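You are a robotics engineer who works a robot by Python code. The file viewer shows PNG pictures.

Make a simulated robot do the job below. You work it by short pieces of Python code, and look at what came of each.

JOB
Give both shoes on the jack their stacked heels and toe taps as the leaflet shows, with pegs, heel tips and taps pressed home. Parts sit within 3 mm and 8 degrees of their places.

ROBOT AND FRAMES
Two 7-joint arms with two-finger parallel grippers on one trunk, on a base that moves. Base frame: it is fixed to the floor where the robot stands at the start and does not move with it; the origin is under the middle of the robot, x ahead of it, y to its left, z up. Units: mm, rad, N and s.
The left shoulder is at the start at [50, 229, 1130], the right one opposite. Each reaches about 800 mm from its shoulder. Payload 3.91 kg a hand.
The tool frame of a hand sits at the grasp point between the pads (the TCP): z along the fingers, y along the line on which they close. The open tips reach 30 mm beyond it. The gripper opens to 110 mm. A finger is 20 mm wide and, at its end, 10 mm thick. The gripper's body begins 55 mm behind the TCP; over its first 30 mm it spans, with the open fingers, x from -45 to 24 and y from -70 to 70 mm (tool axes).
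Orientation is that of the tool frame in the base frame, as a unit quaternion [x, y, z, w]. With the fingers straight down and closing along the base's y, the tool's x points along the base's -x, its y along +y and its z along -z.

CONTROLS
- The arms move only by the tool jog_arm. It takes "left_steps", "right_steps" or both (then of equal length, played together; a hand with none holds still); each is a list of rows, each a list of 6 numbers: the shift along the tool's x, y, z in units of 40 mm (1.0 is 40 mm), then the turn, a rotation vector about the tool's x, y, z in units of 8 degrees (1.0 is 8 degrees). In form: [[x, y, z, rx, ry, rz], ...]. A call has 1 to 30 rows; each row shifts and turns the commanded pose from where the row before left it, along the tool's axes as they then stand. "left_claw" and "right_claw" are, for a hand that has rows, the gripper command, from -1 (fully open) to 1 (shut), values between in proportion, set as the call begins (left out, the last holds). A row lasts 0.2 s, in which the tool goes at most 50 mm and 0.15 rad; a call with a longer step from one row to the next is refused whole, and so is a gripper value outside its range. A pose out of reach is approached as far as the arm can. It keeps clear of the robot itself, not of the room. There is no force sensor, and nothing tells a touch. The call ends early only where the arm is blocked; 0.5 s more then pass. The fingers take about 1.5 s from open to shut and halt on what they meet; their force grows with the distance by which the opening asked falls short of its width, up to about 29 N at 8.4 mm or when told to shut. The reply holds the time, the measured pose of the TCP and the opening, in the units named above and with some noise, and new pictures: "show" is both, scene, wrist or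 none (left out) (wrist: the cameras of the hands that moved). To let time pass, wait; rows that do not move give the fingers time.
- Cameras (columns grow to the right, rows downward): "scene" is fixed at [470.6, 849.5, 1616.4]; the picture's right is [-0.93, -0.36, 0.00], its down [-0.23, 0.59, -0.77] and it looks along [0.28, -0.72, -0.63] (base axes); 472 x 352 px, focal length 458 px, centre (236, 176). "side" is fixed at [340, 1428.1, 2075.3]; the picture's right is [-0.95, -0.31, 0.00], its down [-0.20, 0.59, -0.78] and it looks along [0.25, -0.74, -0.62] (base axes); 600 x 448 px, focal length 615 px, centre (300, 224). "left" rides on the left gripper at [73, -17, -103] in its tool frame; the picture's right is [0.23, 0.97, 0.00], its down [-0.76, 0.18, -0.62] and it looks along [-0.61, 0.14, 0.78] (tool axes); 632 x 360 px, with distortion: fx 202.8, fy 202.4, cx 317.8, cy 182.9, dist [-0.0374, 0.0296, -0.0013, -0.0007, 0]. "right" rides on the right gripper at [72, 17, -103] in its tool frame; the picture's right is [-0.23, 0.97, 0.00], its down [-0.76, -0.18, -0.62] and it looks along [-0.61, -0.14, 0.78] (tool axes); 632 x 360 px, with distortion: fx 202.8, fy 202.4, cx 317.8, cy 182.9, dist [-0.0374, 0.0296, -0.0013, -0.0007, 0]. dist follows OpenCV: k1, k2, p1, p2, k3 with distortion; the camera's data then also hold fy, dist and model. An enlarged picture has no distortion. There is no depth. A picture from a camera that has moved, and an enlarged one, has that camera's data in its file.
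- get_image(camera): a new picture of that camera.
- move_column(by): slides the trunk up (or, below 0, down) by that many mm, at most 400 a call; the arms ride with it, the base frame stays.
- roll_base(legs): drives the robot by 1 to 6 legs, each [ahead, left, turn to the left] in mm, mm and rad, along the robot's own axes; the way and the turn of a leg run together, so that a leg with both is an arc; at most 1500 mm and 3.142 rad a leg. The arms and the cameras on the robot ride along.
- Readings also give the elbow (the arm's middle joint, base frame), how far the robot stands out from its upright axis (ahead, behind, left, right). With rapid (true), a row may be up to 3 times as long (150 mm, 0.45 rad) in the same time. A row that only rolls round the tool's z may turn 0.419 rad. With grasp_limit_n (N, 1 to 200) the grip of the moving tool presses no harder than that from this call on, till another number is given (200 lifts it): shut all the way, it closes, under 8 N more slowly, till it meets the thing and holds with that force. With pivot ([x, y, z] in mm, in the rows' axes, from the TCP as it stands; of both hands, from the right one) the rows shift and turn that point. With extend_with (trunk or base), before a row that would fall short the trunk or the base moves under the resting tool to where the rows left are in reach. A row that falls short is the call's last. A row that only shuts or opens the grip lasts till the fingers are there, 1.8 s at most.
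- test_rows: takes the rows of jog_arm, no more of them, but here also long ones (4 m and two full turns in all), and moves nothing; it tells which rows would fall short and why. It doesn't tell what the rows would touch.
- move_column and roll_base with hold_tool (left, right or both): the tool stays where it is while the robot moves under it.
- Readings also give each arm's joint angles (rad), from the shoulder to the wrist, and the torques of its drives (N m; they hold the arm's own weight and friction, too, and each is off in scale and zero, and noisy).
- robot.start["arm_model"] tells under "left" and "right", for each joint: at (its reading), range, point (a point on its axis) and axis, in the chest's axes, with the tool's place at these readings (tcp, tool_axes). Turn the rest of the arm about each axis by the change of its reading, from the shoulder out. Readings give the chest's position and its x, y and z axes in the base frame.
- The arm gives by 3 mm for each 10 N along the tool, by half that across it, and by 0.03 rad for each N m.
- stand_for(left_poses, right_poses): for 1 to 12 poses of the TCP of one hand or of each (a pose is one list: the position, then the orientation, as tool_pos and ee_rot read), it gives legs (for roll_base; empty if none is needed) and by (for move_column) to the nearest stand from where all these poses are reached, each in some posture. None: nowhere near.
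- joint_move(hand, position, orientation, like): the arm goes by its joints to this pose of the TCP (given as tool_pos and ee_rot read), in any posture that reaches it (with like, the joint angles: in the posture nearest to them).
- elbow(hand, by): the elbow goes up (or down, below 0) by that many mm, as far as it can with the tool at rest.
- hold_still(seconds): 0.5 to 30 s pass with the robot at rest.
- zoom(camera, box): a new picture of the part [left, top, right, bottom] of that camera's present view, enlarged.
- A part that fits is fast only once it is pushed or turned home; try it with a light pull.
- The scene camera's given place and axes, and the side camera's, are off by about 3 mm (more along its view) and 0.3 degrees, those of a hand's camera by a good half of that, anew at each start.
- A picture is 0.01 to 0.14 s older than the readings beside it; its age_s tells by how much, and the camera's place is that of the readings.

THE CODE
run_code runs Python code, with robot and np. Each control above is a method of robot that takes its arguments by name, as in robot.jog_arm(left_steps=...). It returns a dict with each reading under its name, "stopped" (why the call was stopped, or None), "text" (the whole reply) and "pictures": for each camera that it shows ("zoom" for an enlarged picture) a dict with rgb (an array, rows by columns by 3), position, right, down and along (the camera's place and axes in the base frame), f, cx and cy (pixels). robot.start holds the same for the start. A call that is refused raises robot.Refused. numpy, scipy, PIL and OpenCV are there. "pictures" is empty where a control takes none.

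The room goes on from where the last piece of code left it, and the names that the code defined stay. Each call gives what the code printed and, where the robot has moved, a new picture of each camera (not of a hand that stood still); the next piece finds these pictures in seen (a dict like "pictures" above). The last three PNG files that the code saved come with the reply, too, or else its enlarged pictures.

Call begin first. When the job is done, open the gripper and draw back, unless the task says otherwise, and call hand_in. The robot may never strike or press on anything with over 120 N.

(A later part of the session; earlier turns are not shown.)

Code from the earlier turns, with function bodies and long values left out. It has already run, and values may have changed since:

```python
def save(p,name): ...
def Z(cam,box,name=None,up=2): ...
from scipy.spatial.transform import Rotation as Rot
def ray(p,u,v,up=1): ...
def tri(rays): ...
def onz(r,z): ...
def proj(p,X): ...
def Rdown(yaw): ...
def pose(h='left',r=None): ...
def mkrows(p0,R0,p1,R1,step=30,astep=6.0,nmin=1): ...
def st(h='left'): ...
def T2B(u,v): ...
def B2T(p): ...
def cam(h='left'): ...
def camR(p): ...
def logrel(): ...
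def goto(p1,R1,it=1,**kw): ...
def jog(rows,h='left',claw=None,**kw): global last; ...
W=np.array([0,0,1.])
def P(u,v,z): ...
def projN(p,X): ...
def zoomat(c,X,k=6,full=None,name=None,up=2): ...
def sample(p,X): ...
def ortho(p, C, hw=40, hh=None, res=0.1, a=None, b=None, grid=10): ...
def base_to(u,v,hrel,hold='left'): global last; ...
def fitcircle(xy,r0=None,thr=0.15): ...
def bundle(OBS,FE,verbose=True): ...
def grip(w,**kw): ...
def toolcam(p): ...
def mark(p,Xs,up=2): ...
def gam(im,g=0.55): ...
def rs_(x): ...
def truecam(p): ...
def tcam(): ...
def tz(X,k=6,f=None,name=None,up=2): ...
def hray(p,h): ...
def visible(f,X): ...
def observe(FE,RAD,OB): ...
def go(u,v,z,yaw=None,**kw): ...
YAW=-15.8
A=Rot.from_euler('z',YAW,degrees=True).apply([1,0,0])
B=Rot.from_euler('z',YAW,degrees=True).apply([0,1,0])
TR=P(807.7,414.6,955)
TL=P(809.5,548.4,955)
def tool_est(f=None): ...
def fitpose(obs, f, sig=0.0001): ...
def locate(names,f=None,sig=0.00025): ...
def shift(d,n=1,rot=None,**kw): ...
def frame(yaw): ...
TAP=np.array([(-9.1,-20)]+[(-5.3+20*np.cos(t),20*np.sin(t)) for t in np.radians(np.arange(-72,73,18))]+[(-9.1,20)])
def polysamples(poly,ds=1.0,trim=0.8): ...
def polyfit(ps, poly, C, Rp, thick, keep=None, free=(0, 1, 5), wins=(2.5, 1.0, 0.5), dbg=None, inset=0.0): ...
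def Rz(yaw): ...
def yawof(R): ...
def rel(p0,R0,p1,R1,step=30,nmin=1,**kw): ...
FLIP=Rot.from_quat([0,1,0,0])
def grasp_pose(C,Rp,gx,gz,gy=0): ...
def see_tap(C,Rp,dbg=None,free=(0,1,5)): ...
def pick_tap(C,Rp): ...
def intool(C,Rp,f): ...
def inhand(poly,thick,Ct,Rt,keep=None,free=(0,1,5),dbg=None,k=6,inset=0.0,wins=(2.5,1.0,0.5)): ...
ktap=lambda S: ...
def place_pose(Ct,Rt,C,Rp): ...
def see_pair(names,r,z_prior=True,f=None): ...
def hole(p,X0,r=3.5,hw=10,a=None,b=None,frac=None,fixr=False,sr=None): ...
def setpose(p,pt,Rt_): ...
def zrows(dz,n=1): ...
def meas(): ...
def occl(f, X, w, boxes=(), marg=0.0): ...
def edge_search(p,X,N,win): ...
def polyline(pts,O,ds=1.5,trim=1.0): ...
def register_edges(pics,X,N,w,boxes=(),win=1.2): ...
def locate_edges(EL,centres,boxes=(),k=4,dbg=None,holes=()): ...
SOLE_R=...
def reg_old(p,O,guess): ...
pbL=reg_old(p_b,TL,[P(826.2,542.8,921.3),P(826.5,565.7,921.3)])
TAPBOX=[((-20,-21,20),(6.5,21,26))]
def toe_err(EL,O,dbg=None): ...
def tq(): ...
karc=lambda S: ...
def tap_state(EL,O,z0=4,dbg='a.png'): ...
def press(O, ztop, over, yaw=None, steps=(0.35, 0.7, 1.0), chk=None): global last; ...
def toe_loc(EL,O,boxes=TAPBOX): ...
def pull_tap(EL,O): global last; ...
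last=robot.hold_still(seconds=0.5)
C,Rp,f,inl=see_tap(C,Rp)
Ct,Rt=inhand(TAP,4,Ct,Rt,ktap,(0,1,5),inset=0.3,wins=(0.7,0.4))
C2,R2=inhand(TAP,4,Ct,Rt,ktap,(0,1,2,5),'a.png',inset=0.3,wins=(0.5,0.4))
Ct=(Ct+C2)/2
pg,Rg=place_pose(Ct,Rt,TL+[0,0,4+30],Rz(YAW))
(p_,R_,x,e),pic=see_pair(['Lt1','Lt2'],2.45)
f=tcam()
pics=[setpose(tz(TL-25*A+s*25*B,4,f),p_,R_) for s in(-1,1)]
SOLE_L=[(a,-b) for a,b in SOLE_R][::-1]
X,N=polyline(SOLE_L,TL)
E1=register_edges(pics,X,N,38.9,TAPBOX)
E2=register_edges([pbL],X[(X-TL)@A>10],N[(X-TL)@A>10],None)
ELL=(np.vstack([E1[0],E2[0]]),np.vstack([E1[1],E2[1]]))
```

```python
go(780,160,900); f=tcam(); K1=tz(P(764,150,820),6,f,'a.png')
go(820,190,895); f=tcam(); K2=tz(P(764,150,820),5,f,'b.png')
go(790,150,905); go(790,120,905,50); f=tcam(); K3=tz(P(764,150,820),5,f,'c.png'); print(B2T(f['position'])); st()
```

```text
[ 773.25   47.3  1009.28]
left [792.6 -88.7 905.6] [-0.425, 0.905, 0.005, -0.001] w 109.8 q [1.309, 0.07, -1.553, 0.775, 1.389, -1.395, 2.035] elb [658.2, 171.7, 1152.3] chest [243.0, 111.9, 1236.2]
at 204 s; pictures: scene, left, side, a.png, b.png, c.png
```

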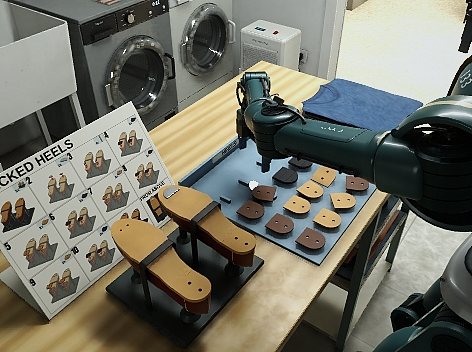

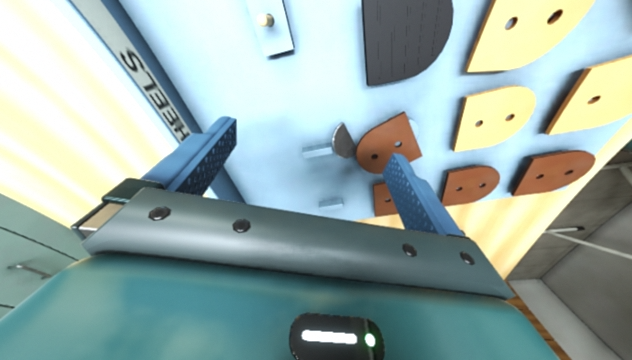

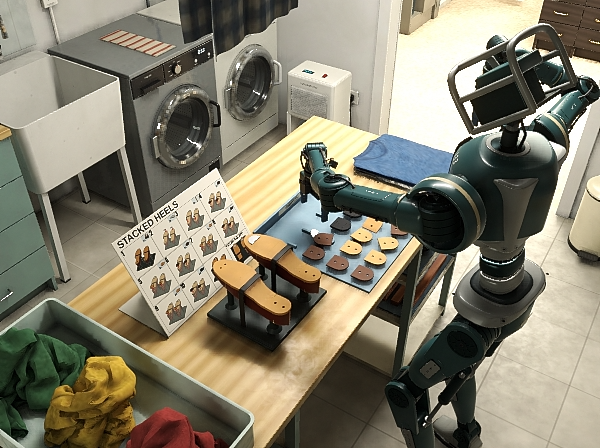

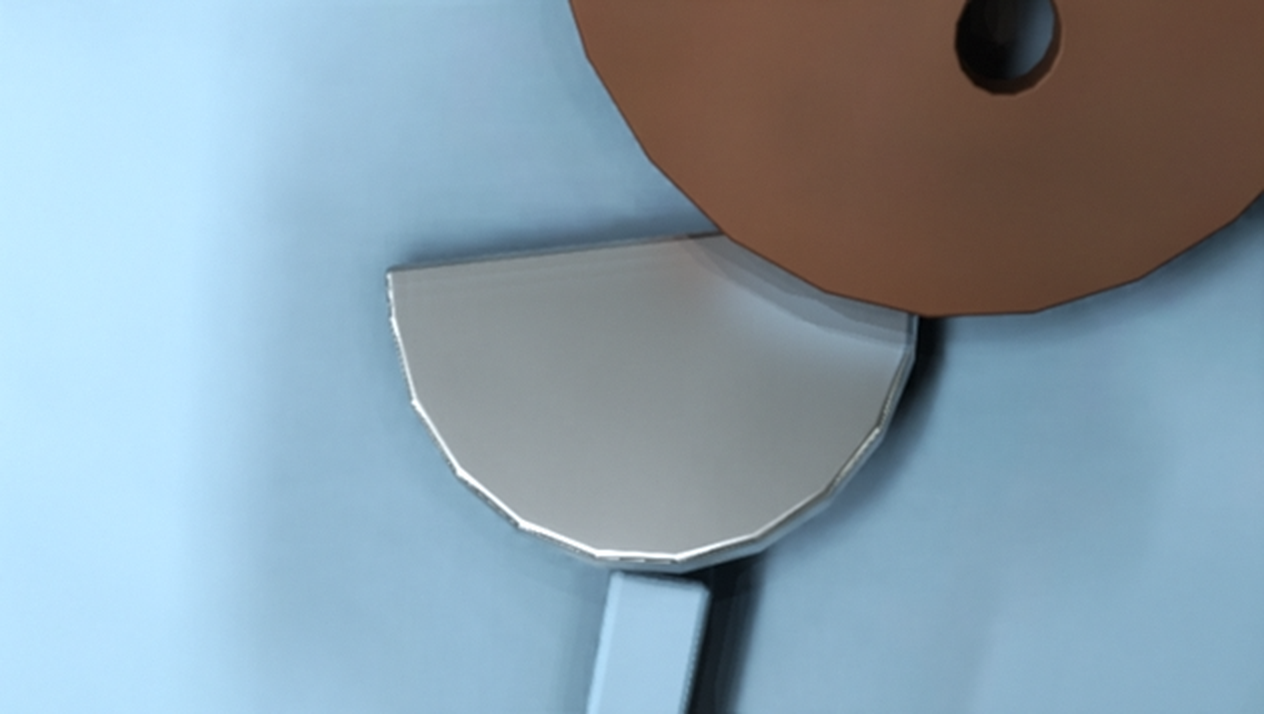

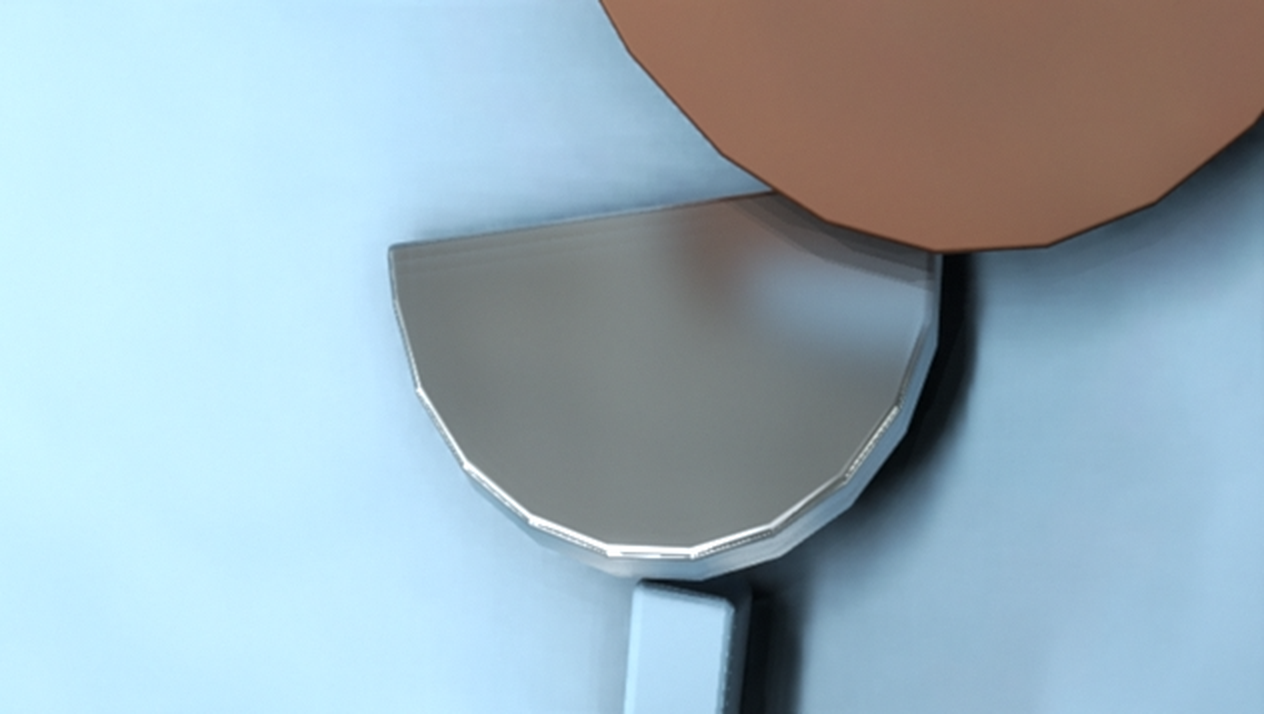

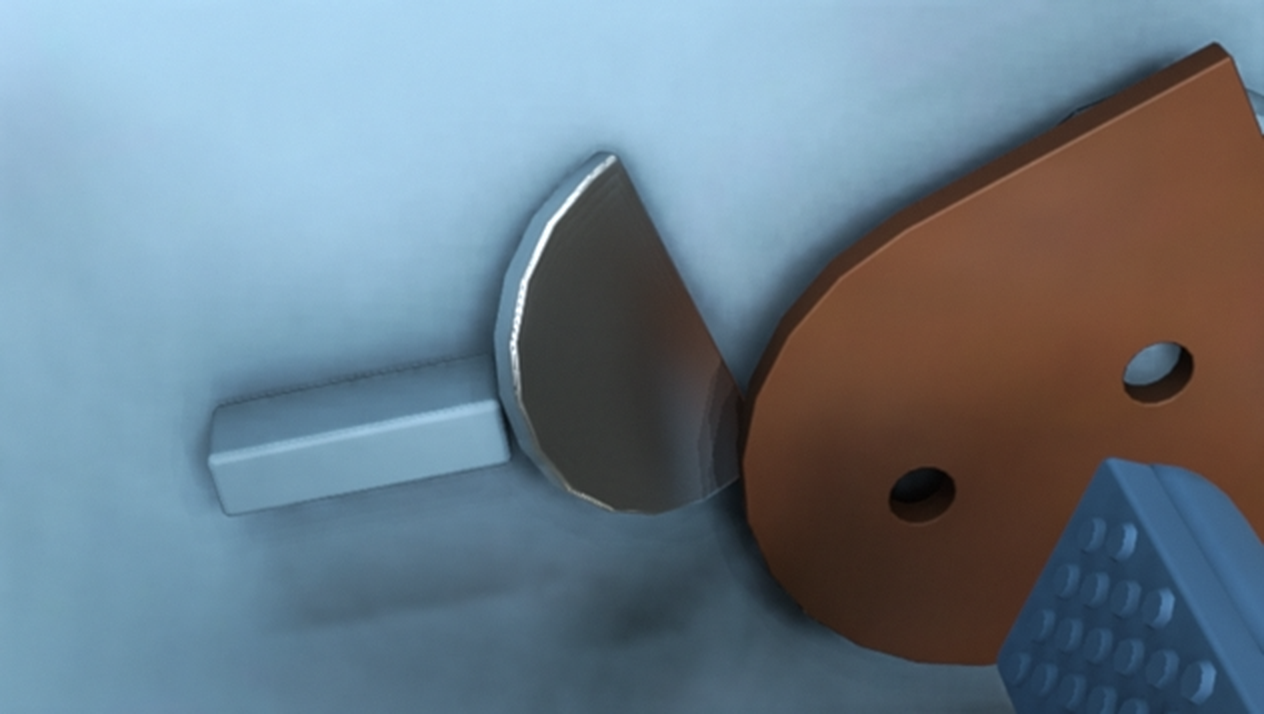

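```python
c1=tri([ray(K1,389,271,2),ray(K2,391,247,2),ray(K3,616,157,2)]); print('corner',B2T(c1[0]),c1[1])
ap=tri([ray(K1,677,557,2),ray(K2,690,552,2)]); print('apex',B2T(ap[0]),ap[1])
for a,b in [((597,552),(608,549)),((521,523),(531,519)),((459,471),(466,466)),((413,402),(418,388)),((759,538),(773,527)),((829,492),(845,479)),((879,430),(899,407))]:
    print(B2T(tri([ray(K1,*a,2),ray(K2,*b,2)])[0]))
print('rail',B2T(onz(ray(K3,497,401,2),822.7)),B2T(onz(ray(K3,510,461,2),822.7)),B2T(onz(ray(K3,210,460,2),822.7)))
print('lift holes',B2T(onz(ray(K3,922,494,2),827.7)),B2T(onz(ray(K3,1158,373,2),827.7)))
R0_=Rz(-33)*Rot.from_euler('y',-35,degrees=True)
C0=c1[0]-R0_.apply([-9.1,-20,0])
C,Rp,e,inl=polyfit([K1,K2,K3],TAP,C0,R0_,4,free=(0,1,2,3,4,5),inset=0.3,wins=(2,1.2,0.7,0.5),dbg='a.png')
print(B2T(C),Rp.as_euler('ZYX',degrees=True),e,inl)
for v in [(-9.1,-20,0),(-9.1,20,0),(-9.1,-20,-4),(-9.1,20,-4),(14.7,0,0),(14.7,0,-4),(0,9,-9.5),(0,-9,-9.5)]: print(v,B2T(C+Rp.apply(v)))
```

```text
corner [762.52 130.88 813.5 ] [1.03 0.78 0.51]
apex [774.08 156.13 829.51] [0.5 0.5]
[775.24 150.26 828.92]
[774.81 144.4  827.53]
[772.86 139.2  825.15]
[769.18 135.13 823.23]
[771.28 161.76 829.7 ]
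[767.57 166.22 827.56]
[762.81 169.03 825.88]
rail [778.27 150.4  822.7 ] [778.04 157.84 822.7 ] [809.57 151.16 822.7 ]
lift holes [735.69 167.75 827.7 ] [711.74 158.14 827.7 ]
[774.68 145.83 819.43] [-32.9  -27.8   -9.79] 0.18227502858060057 0.5932203389830508
(-9.1, -20, 0) [759.45 130.04 818.19]
(-9.1, 20, 0) [774.59 166.57 812.17]
(-9.1, -20, -4) [760.99 128.83 814.7 ]
(-9.1, 20, -4) [776.13 165.36 808.69]
(14.7, 0, 0) [787.05 141.83 826.28]
(14.7, 0, -4) [788.59 140.62 822.8 ]
(0, 9, -9.5) [781.74 151.17 809.79]
(0, -9, -9.5) [774.93 134.73 812.5 ]
at 204 s; pictures: none, as the robot has not moved
```

```python
pts3=np.array([P(*x) for x in [(762.52,130.88,814.5),(769.18,135.13,823.23),(772.86,139.2,825.15),(774.81,144.4,827.53),(775.24,150.26,828.92),(774.08,156.13,829.51),(771.28,161.76,829.7),(767.57,166.22,827.56),(762.81,169.03,825.88)]])
M=np.c_[TAP[:9],np.zeros(9)]
R0_,_=Rot.align_vectors(pts3-pts3.mean(0),M-M.mean(0)); C0=pts3.mean(0)-R0_.apply(M.mean(0)); print(B2T(C0),R0_.as_euler('ZYX',degrees=True))
C,Rp,e,inl=polyfit([K1,K2,K3],TAP,C0,R0_,4,free=(0,1,2,3,4,5),inset=0.3,wins=(2,1.2,0.7,0.5),dbg='a.png')
print(B2T(C),Rp.as_euler('ZYX',degrees=True),e,inl)
for v in [(-9.1,-20,0),(-9.1,20,0),(-9.1,-20,-4),(-9.1,20,-4),(14.7,0,0),(14.7,0,-4),(0,9,-9.5),(0,-9,-9.5)]: print(v,B2T(C+Rp.apply(v)))
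save(ortho(K2,P(760,150,827.7),30,res=0.07),'b.png')
```

```text
[762.86 152.53 821.25] [  3.24 -36.75   0.57]
[762.45 152.5  819.14] [  9.45 -32.3  -12.  ] 0.20579052984859997 0.551440329218107
(-9.1, -20, 0) [761.52 130.59 817.79]
(-9.1, 20, 0) [749.37 168.04 810.76]
(-9.1, -20, -4) [763.77 130.69 814.48]
(-9.1, 20, -4) [751.62 168.15 807.45]
(14.7, 0, 0) [773.76 157.64 826.99]
(14.7, 0, -4) [776.01 157.75 823.68]
(0, 9, -9.5) [765.05 161.18 809.7 ]
(0, -9, -9.5) [770.52 144.33 812.86]
at 204 s; pictures: b.png
```

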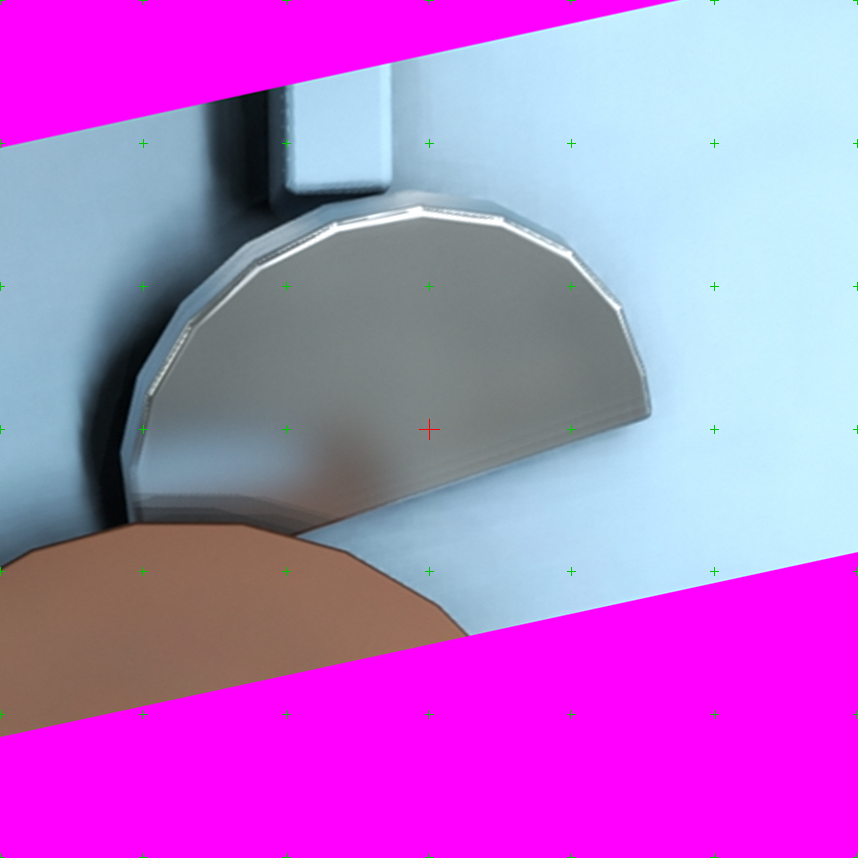

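```python
TAP2=(C0,R0_)
go(740,150,1000); go(590,160,1000); st(); f=tcam()
S1=tz(P(630,160,827.7),2.2,f); save(ortho(S1,P(630,160,827.7),125,135,res=0.27,grid=25),'a.png')
go(590,0,1000); st(); f=tcam()
S2=tz(P(630,0,827.7),2.2,f); save(ortho(S2,P(630,0,827.7),125,135,res=0.27,grid=25),'b.png')
```

```text
left [610.2   2.3 999.8] [0.139, 0.99, -0.003, 0.003] w 109.8 q [1.436, 0.483, -1.571, 1.965, 1.429, -1.553, 1.642] elb [692.9, 290.9, 1192.6] chest [244.0, 111.4, 1234.7]
left [ 572.  -153.1 1000.2] [0.134, 0.991, 0.003, -0.005] w 109.8 q [1.443, -0.049, -1.569, 1.395, 1.457, -1.56, 1.614] elb [650.8, 135.3, 1196.5] chest [242.7, 111.6, 1236.1]
at 210 s; pictures: scene, left, side, a.png, b.png
```

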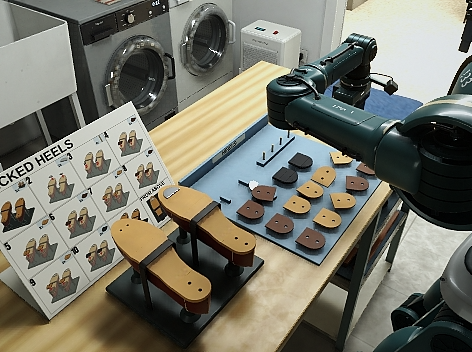

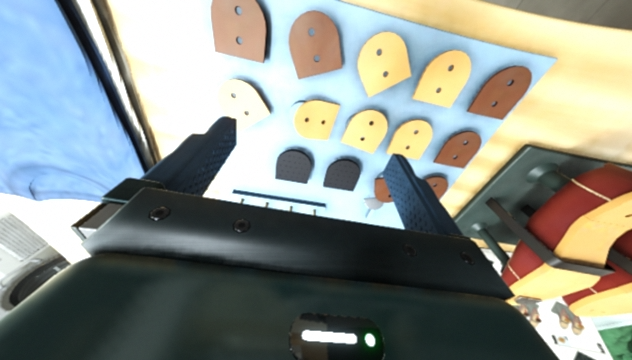

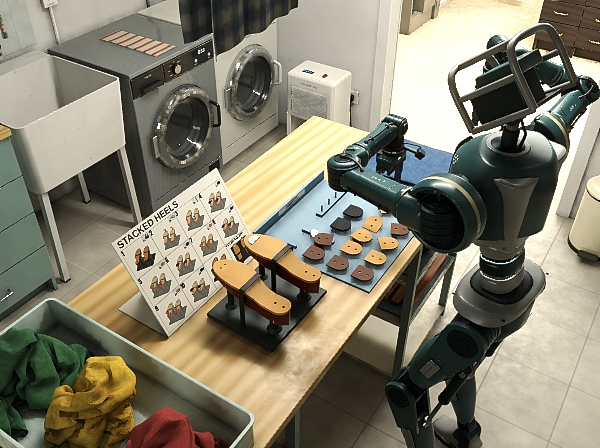

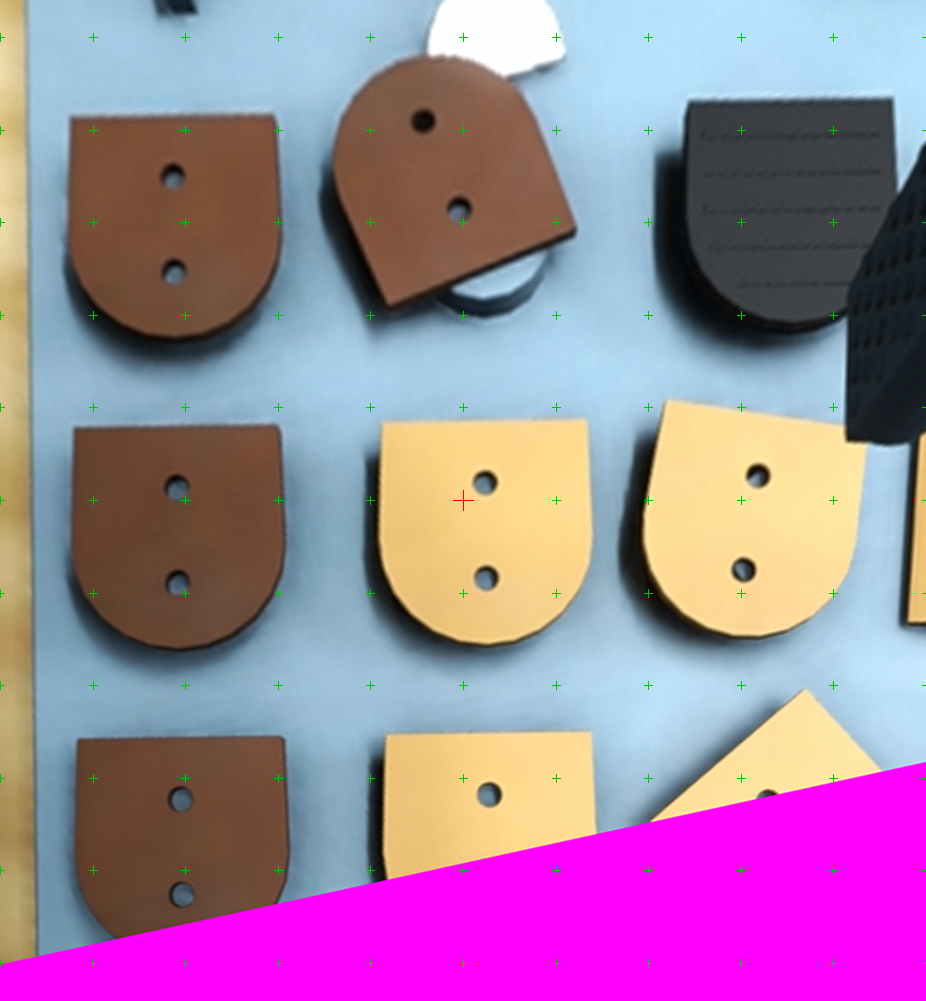

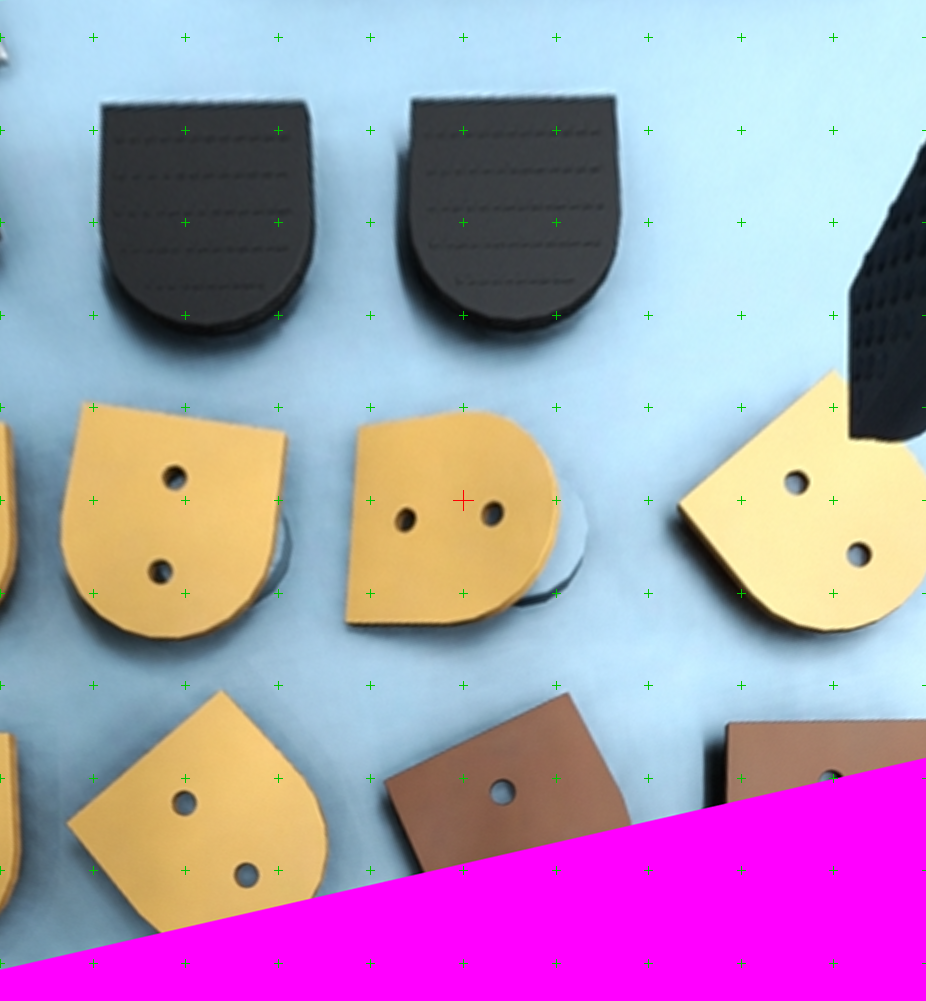

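```python
go(700,160,1000); go(715,160,900,claw=1-2*76/110); f=tcam()
L1=tz(P(722,163,827.7),3.3,f)
h1=hole(L1,P(735.7,167.7,827.7),3.47,8); h2=hole(L1,P(711.7,158.1,827.7),3.47,8); print(B2T(h1['X']),B2T(h2['X']),h1['r'],h2['r'],np.linalg.norm(h1['X']-h2['X']))
a=(h2['X']-h1['X']); a/=np.linalg.norm(a); b=np.cross(W,a); print('yaw',np.degrees(np.arctan2(a[1],a[0])))
save(ortho(L1,(h1['X']+h2['X'])/2,36,res=0.07,a=a,b=b,grid=5),'a.png')
```

```text
[735.55 169.85 827.7 ] [711.66 159.98 827.7 ] 3.436420906558684 3.4211324439377684 25.848144142642024
yaw -172.55680034462708
at 213 s; pictures: scene, left, side, a.png
```

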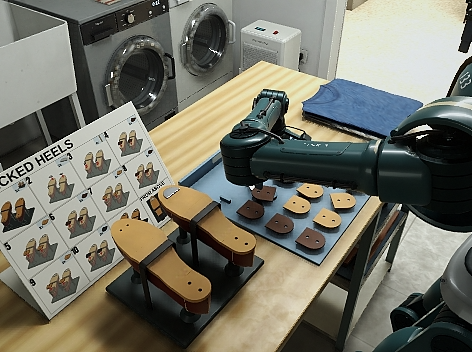

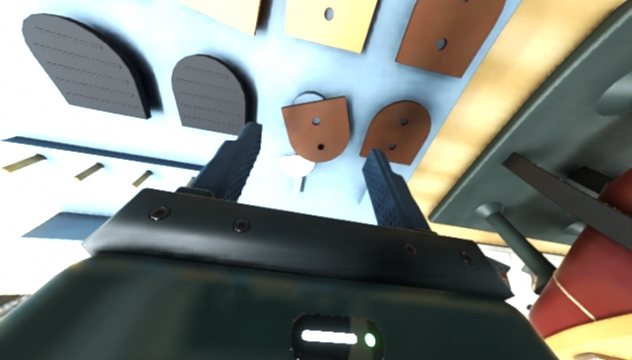

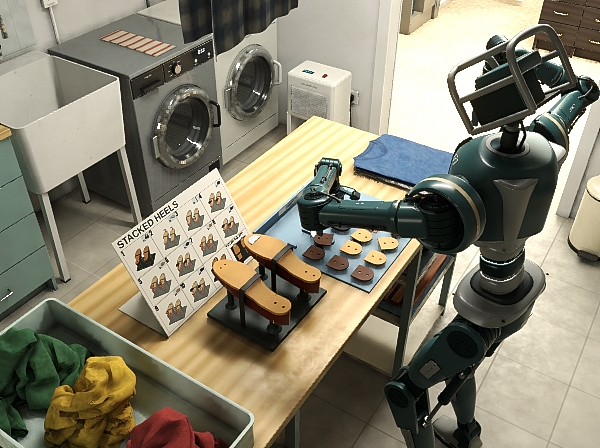

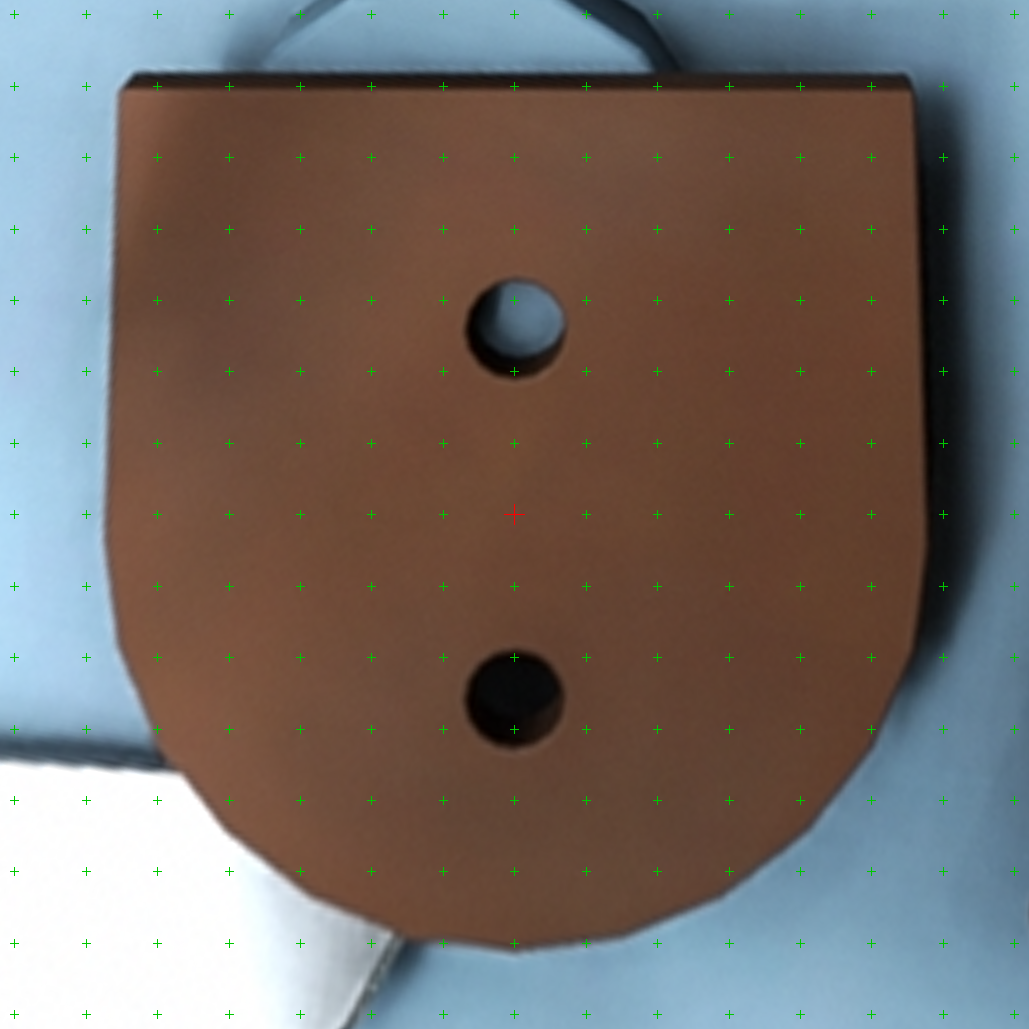

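```python
LIFT=np.array([(30,-28),(30,28)]+[(-2+29*np.cos(t),29*np.sin(t)) for t in np.radians(np.arange(90,271,15))])
def pair_pose(p,C,Rp,r=3.45,half=13,sr=3.5,zfree=True):
    a,b,n=Rp.apply(np.eye(3))
    hs=[hole(p,C+s*half*a,r,a=a,b=b,sr=sr) for s in(-1,1)]
    if any(h is None or h['inl']<0.6 for h in hs): return None
    X1,X2=hs[0]['X'],hs[1]['X']; L=np.linalg.norm(X2-X1); o=p['position']
    if zfree: X1,X2=[o+(X-o)*2*half/L for X in (X1,X2)]
    d=X2-X1; ang=np.arctan2(d@b,d@a)
    return (X1+X2)/2,Rp*Rot.from_rotvec([0,0,ang]),L,min(h['inl'] for h in hs)
def see_lift(C,Rp,sr=3.5,zfree=True,dbg=None):
    f=tcam(); p=tz(C,5,f); r=pair_pose(p,C,Rp,sr=sr,zfree=zfree)
    if dbg: save(mark(p,[] if r is None else [r[0]+r[1].apply([x,y,0]) for x,y in list(LIFT)+[(13,0),(-13,0)]]),dbg)
    if r is None: raise RuntimeError('lift holes not found')
    return r[0],r[1],f,r[3]
C=(h1['X']+h2['X'])/2-[0,0,1]; Rp=Rz(-172.56)
go(720,162,950); go(720,162,950,-95); go(722,164,950,-172.5); st()
pg,Rg=grasp_pose(C,Rp,1,25); rel(*tool_est(),pg,Rg); print(grip(68))
C,Rp,f,inl=see_lift(C,Rp,dbg='a.png'); print(B2T(C),yawof(Rp),inl)
for h in [6,-3,-9]:
    pg,Rg=grasp_pose(C,Rp,1,h); rel(*f['tool'],pg,Rg,step=8); C,Rp,f,inl=see_lift(C,Rp); print(B2T(C),intool(C,Rp,f)[0],inl)
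Z('left',[230,80,410,200],'b.png'); st()
```

```text
left [738.8 -28.1 951.4] [0.998, 0.065, 0.001, -0.002] w 75.7 q [1.442, 0.389, -1.681, 1.414, 1.475, -1.4, -1.531] elb [692.2, 264.3, 1193.2] chest [242.7, 111.5, 1234.1]
68.2
[725.98 165.25 826.42] -172.84719521847805 0.9833333333333333
[725.31 165.84 825.11] [ 0.73 -0.67 34.22] 1.0
[726.19 165.46 826.3 ] [ 0.96 -0.39 24.41] 1.0
[725.88 165.04 825.08] [ 1.59 -0.58 19.08] 0.9833333333333333
left [743.  -27.8 844.6] [0.998, 0.063, -0.003, 0.002] w 68.2 q [1.26, 0.319, -1.745, 1.223, 1.381, -1.218, -1.614] elb [677.9, 247.6, 1139.8] chest [244.4, 110.9, 1235.7]
at 224 s; pictures: scene, left, side, a.png, b.png
```

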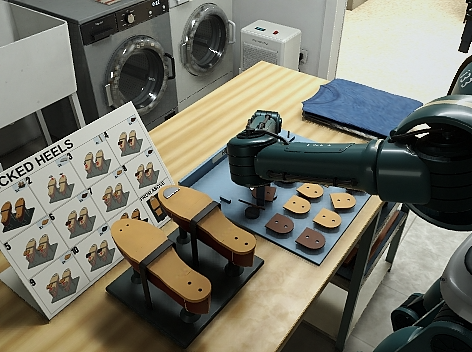

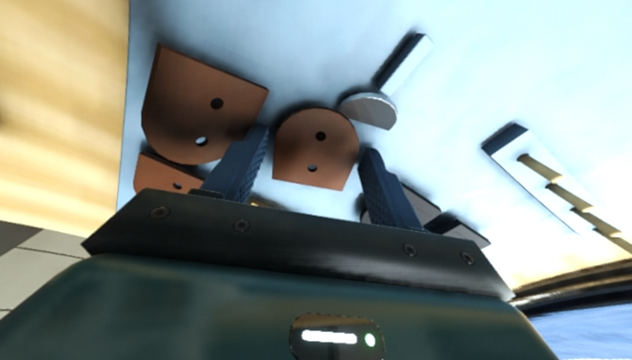

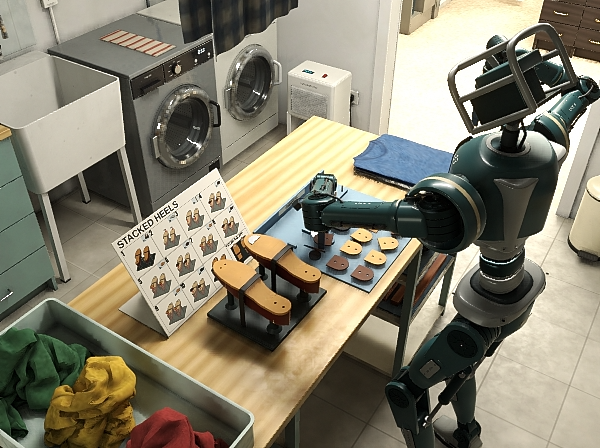

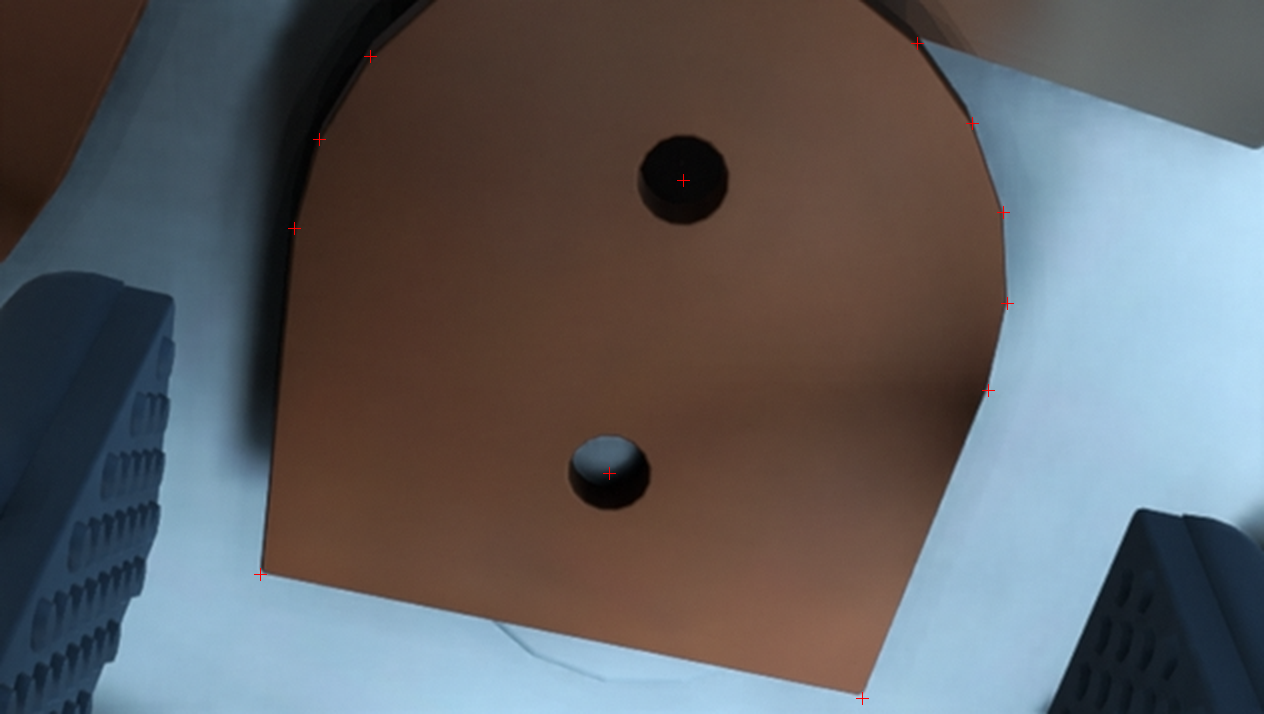

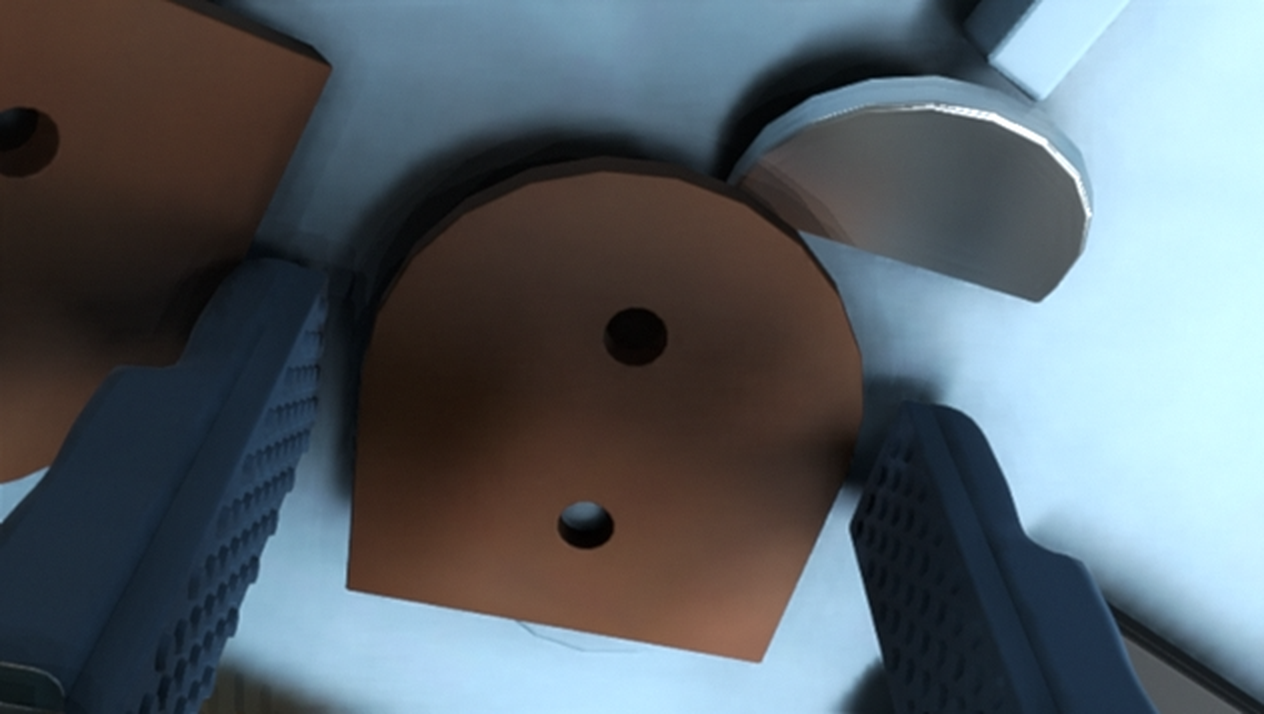

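```python
def hold(s):
    global last
    last=robot.hold_still(seconds=s)
def lift_inhand(Ct,Rt,dbg=None,sr=2.5,quiet=False):
    f=toolcam(cam()); p=toolcam(zoomat('left',Ct,5,f)); r=pair_pose(p,Ct,Rt,sr=sr)
    if r is None:
        save(p,'a.png'); raise RuntimeError('lift not in hand, w=%s'%last['left_grip_width'])
    if dbg: save(mark(p,[r[0]+r[1].apply([x,y,0]) for x,y in list(LIFT)+[(13,0),(-13,0)]]),dbg)
    if not quiet: print('in hand',r[0],np.degrees((r[1]*FLIP).as_rotvec()),'%.2f'%r[3],'w',last['left_grip_width'])
    return r[0],r[1]
Ct,Rt=intool(C,Rp,f)
print(grip(62)); print(grip(0,grasp_limit_n=10)); hold(0.7)
Ct,Rt=lift_inhand(Ct,Rt)
shift([0,0,4],n=2); Ct,Rt=lift_inhand(Ct,Rt); hold(2); Ct,Rt=lift_inhand(Ct,Rt)
shift([0,0,30],n=4); Ct,Rt=lift_inhand(Ct,Rt,'a.png')
f=tcam(); pp=tz(P(705,154,822.7),4,f); save(ortho(pp,P(705,154,822.7),40),'b.png')
```

```text
61.7
57.2
in hand [ 1.5  -0.65 18.75] [ 0.29  0.34 -0.08] 0.98 w 57.2
in hand [ 1.56 -0.66 18.65] [ 0.29  0.34 -0.12] 1.00 w 57.2
in hand [ 1.56 -0.66 18.66] [ 0.29  0.34 -0.12] 1.00 w 57.2
in hand [ 1.68 -0.69 18.52] [ 0.29  0.34 -0.13] 0.92 w 57.2
at 230 s; pictures: scene, left, side, a.png, b.png
```

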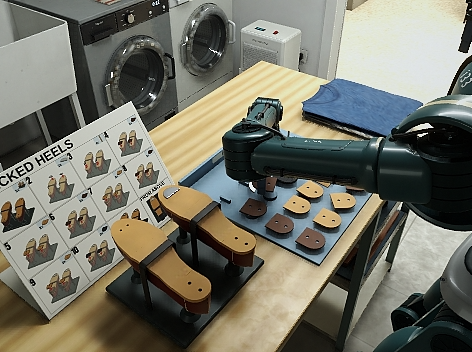

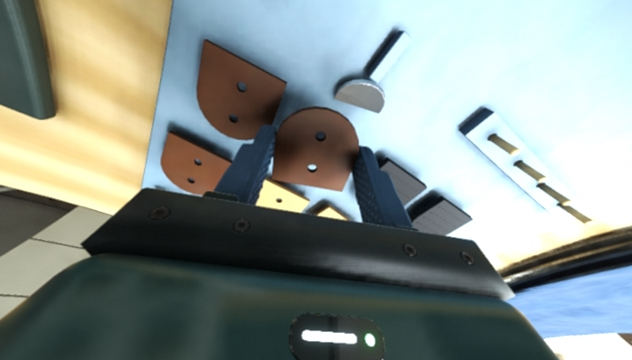

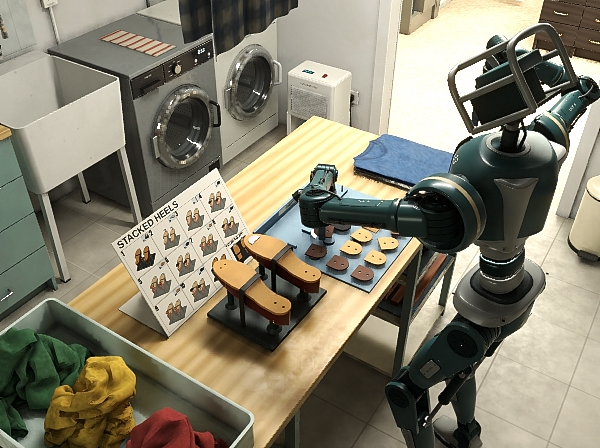

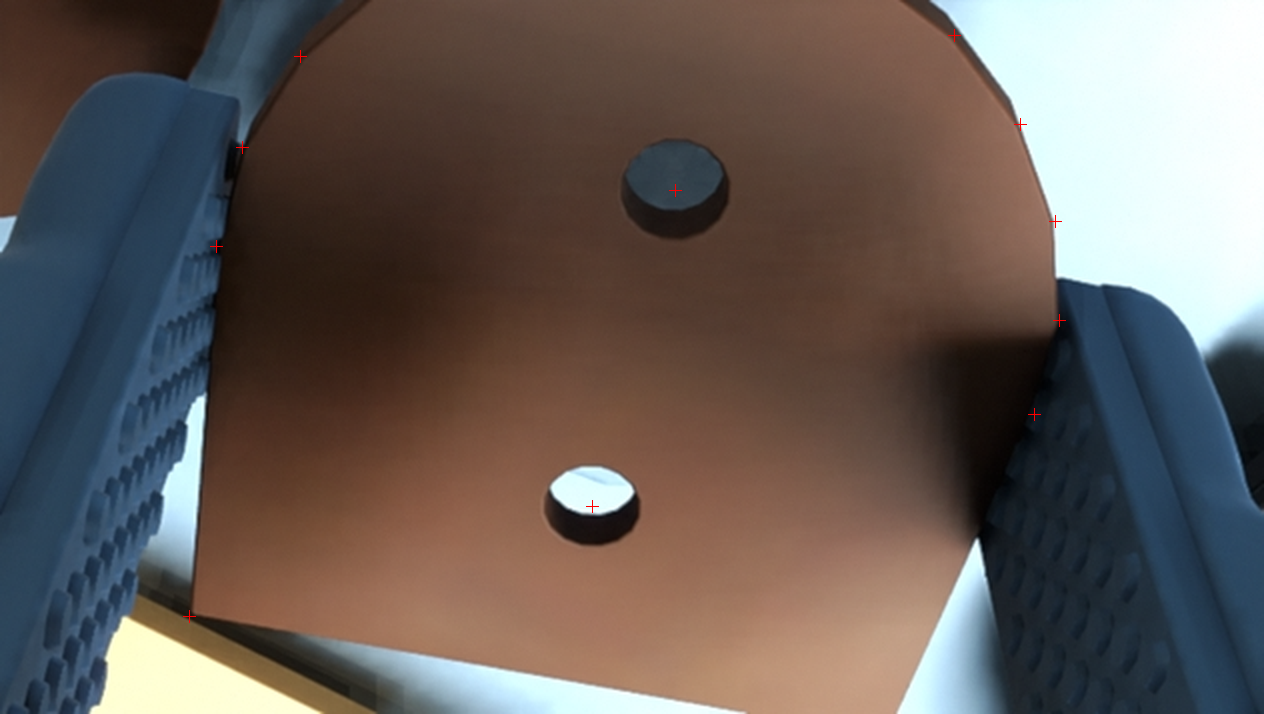

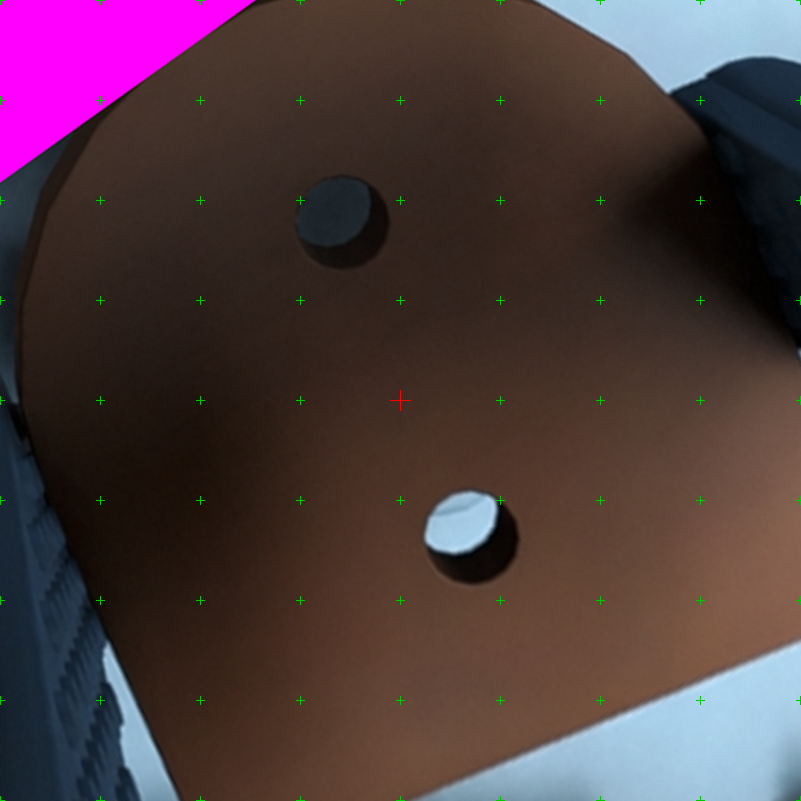

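```python
go(724,164,940,-172.5); go(720,160,940,-95); go(720,156,930,-14.2); Ct,Rt=lift_inhand(Ct,Rt)
f=tcam(); pp=tz(P(705,154,822.7),4,f); save(ortho(pp,P(705,154,822.7),40),'b.png')
```

```text
in hand [ 1.51 -0.75 18.83] [ 0.29  0.34 -0.13] 0.90 w 57.2
at 238 s; pictures: scene, left, side, b.png
```

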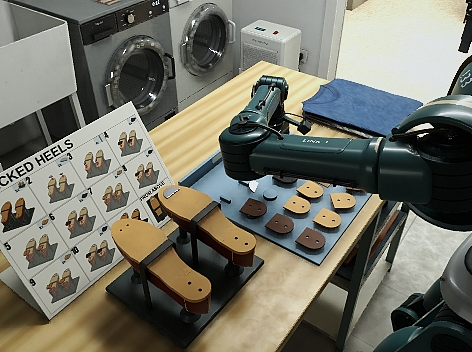

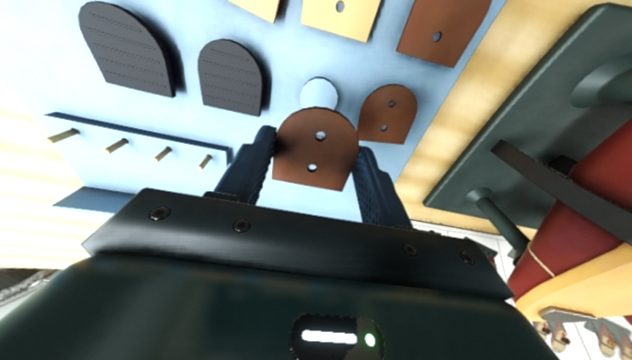

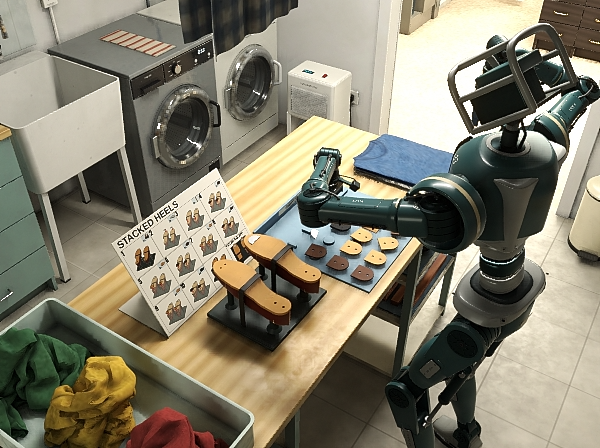

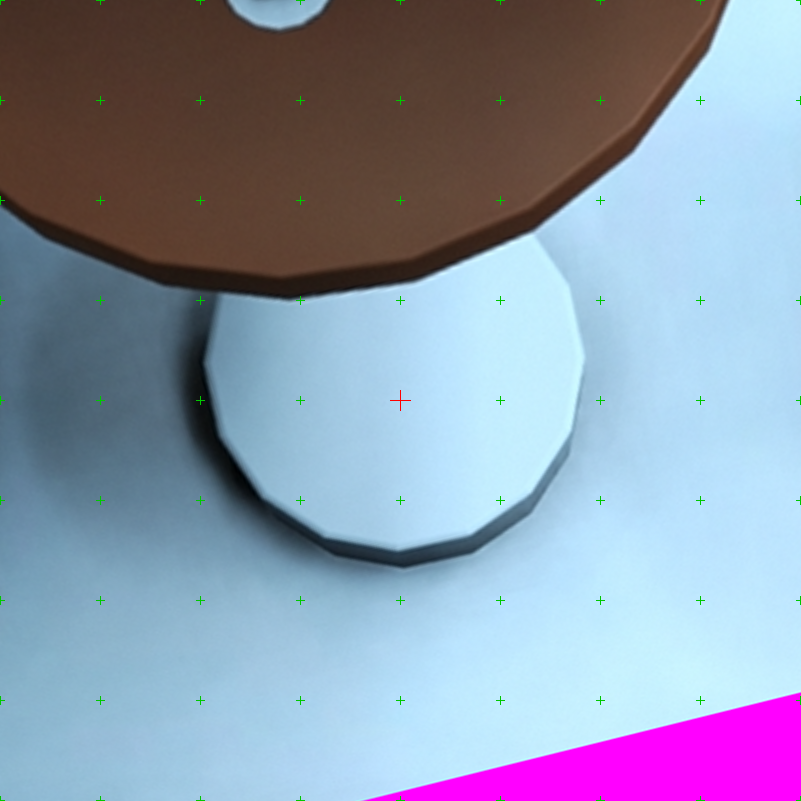

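```python
pg,Rg=place_pose(Ct,Rt,P(704,154.3,826.5),Rz(-14.2))
rel(*tool_est(),pg+[0,0,25],Rg); rel(*tool_est(),pg+[0,0,4],Rg,step=8); print(B2T(tool_est()[0]-pg)); rel(*tool_est(),pg,Rg,nmin=2); print(B2T(tool_est()[0]-pg))
print(grip(66)); shift([0,0,20],n=3); C,Rp,f,inl=see_lift(P(704,154.3,826.5),Rz(-14.2)); print(B2T(C),yawof(Rp))
shift([0,0,25]); go(755,150,885,3,claw=1-2*56/110); f=tcam(); K4=tz(TAP2[0],6,f)
def show_tap(p,C,Rp,name): save(mark(p,[C+Rp.apply([x,y,0]) for x,y in TAP]),name)
show_tap(K4,*TAP2,'a.png')
```

```text
[-0.4  -1.02  3.88]
[0.36 0.76 0.78]
66.1
[703.05 155.41 827.91] -13.933874663028678
at 244 s; pictures: scene, left, side, a.png
```

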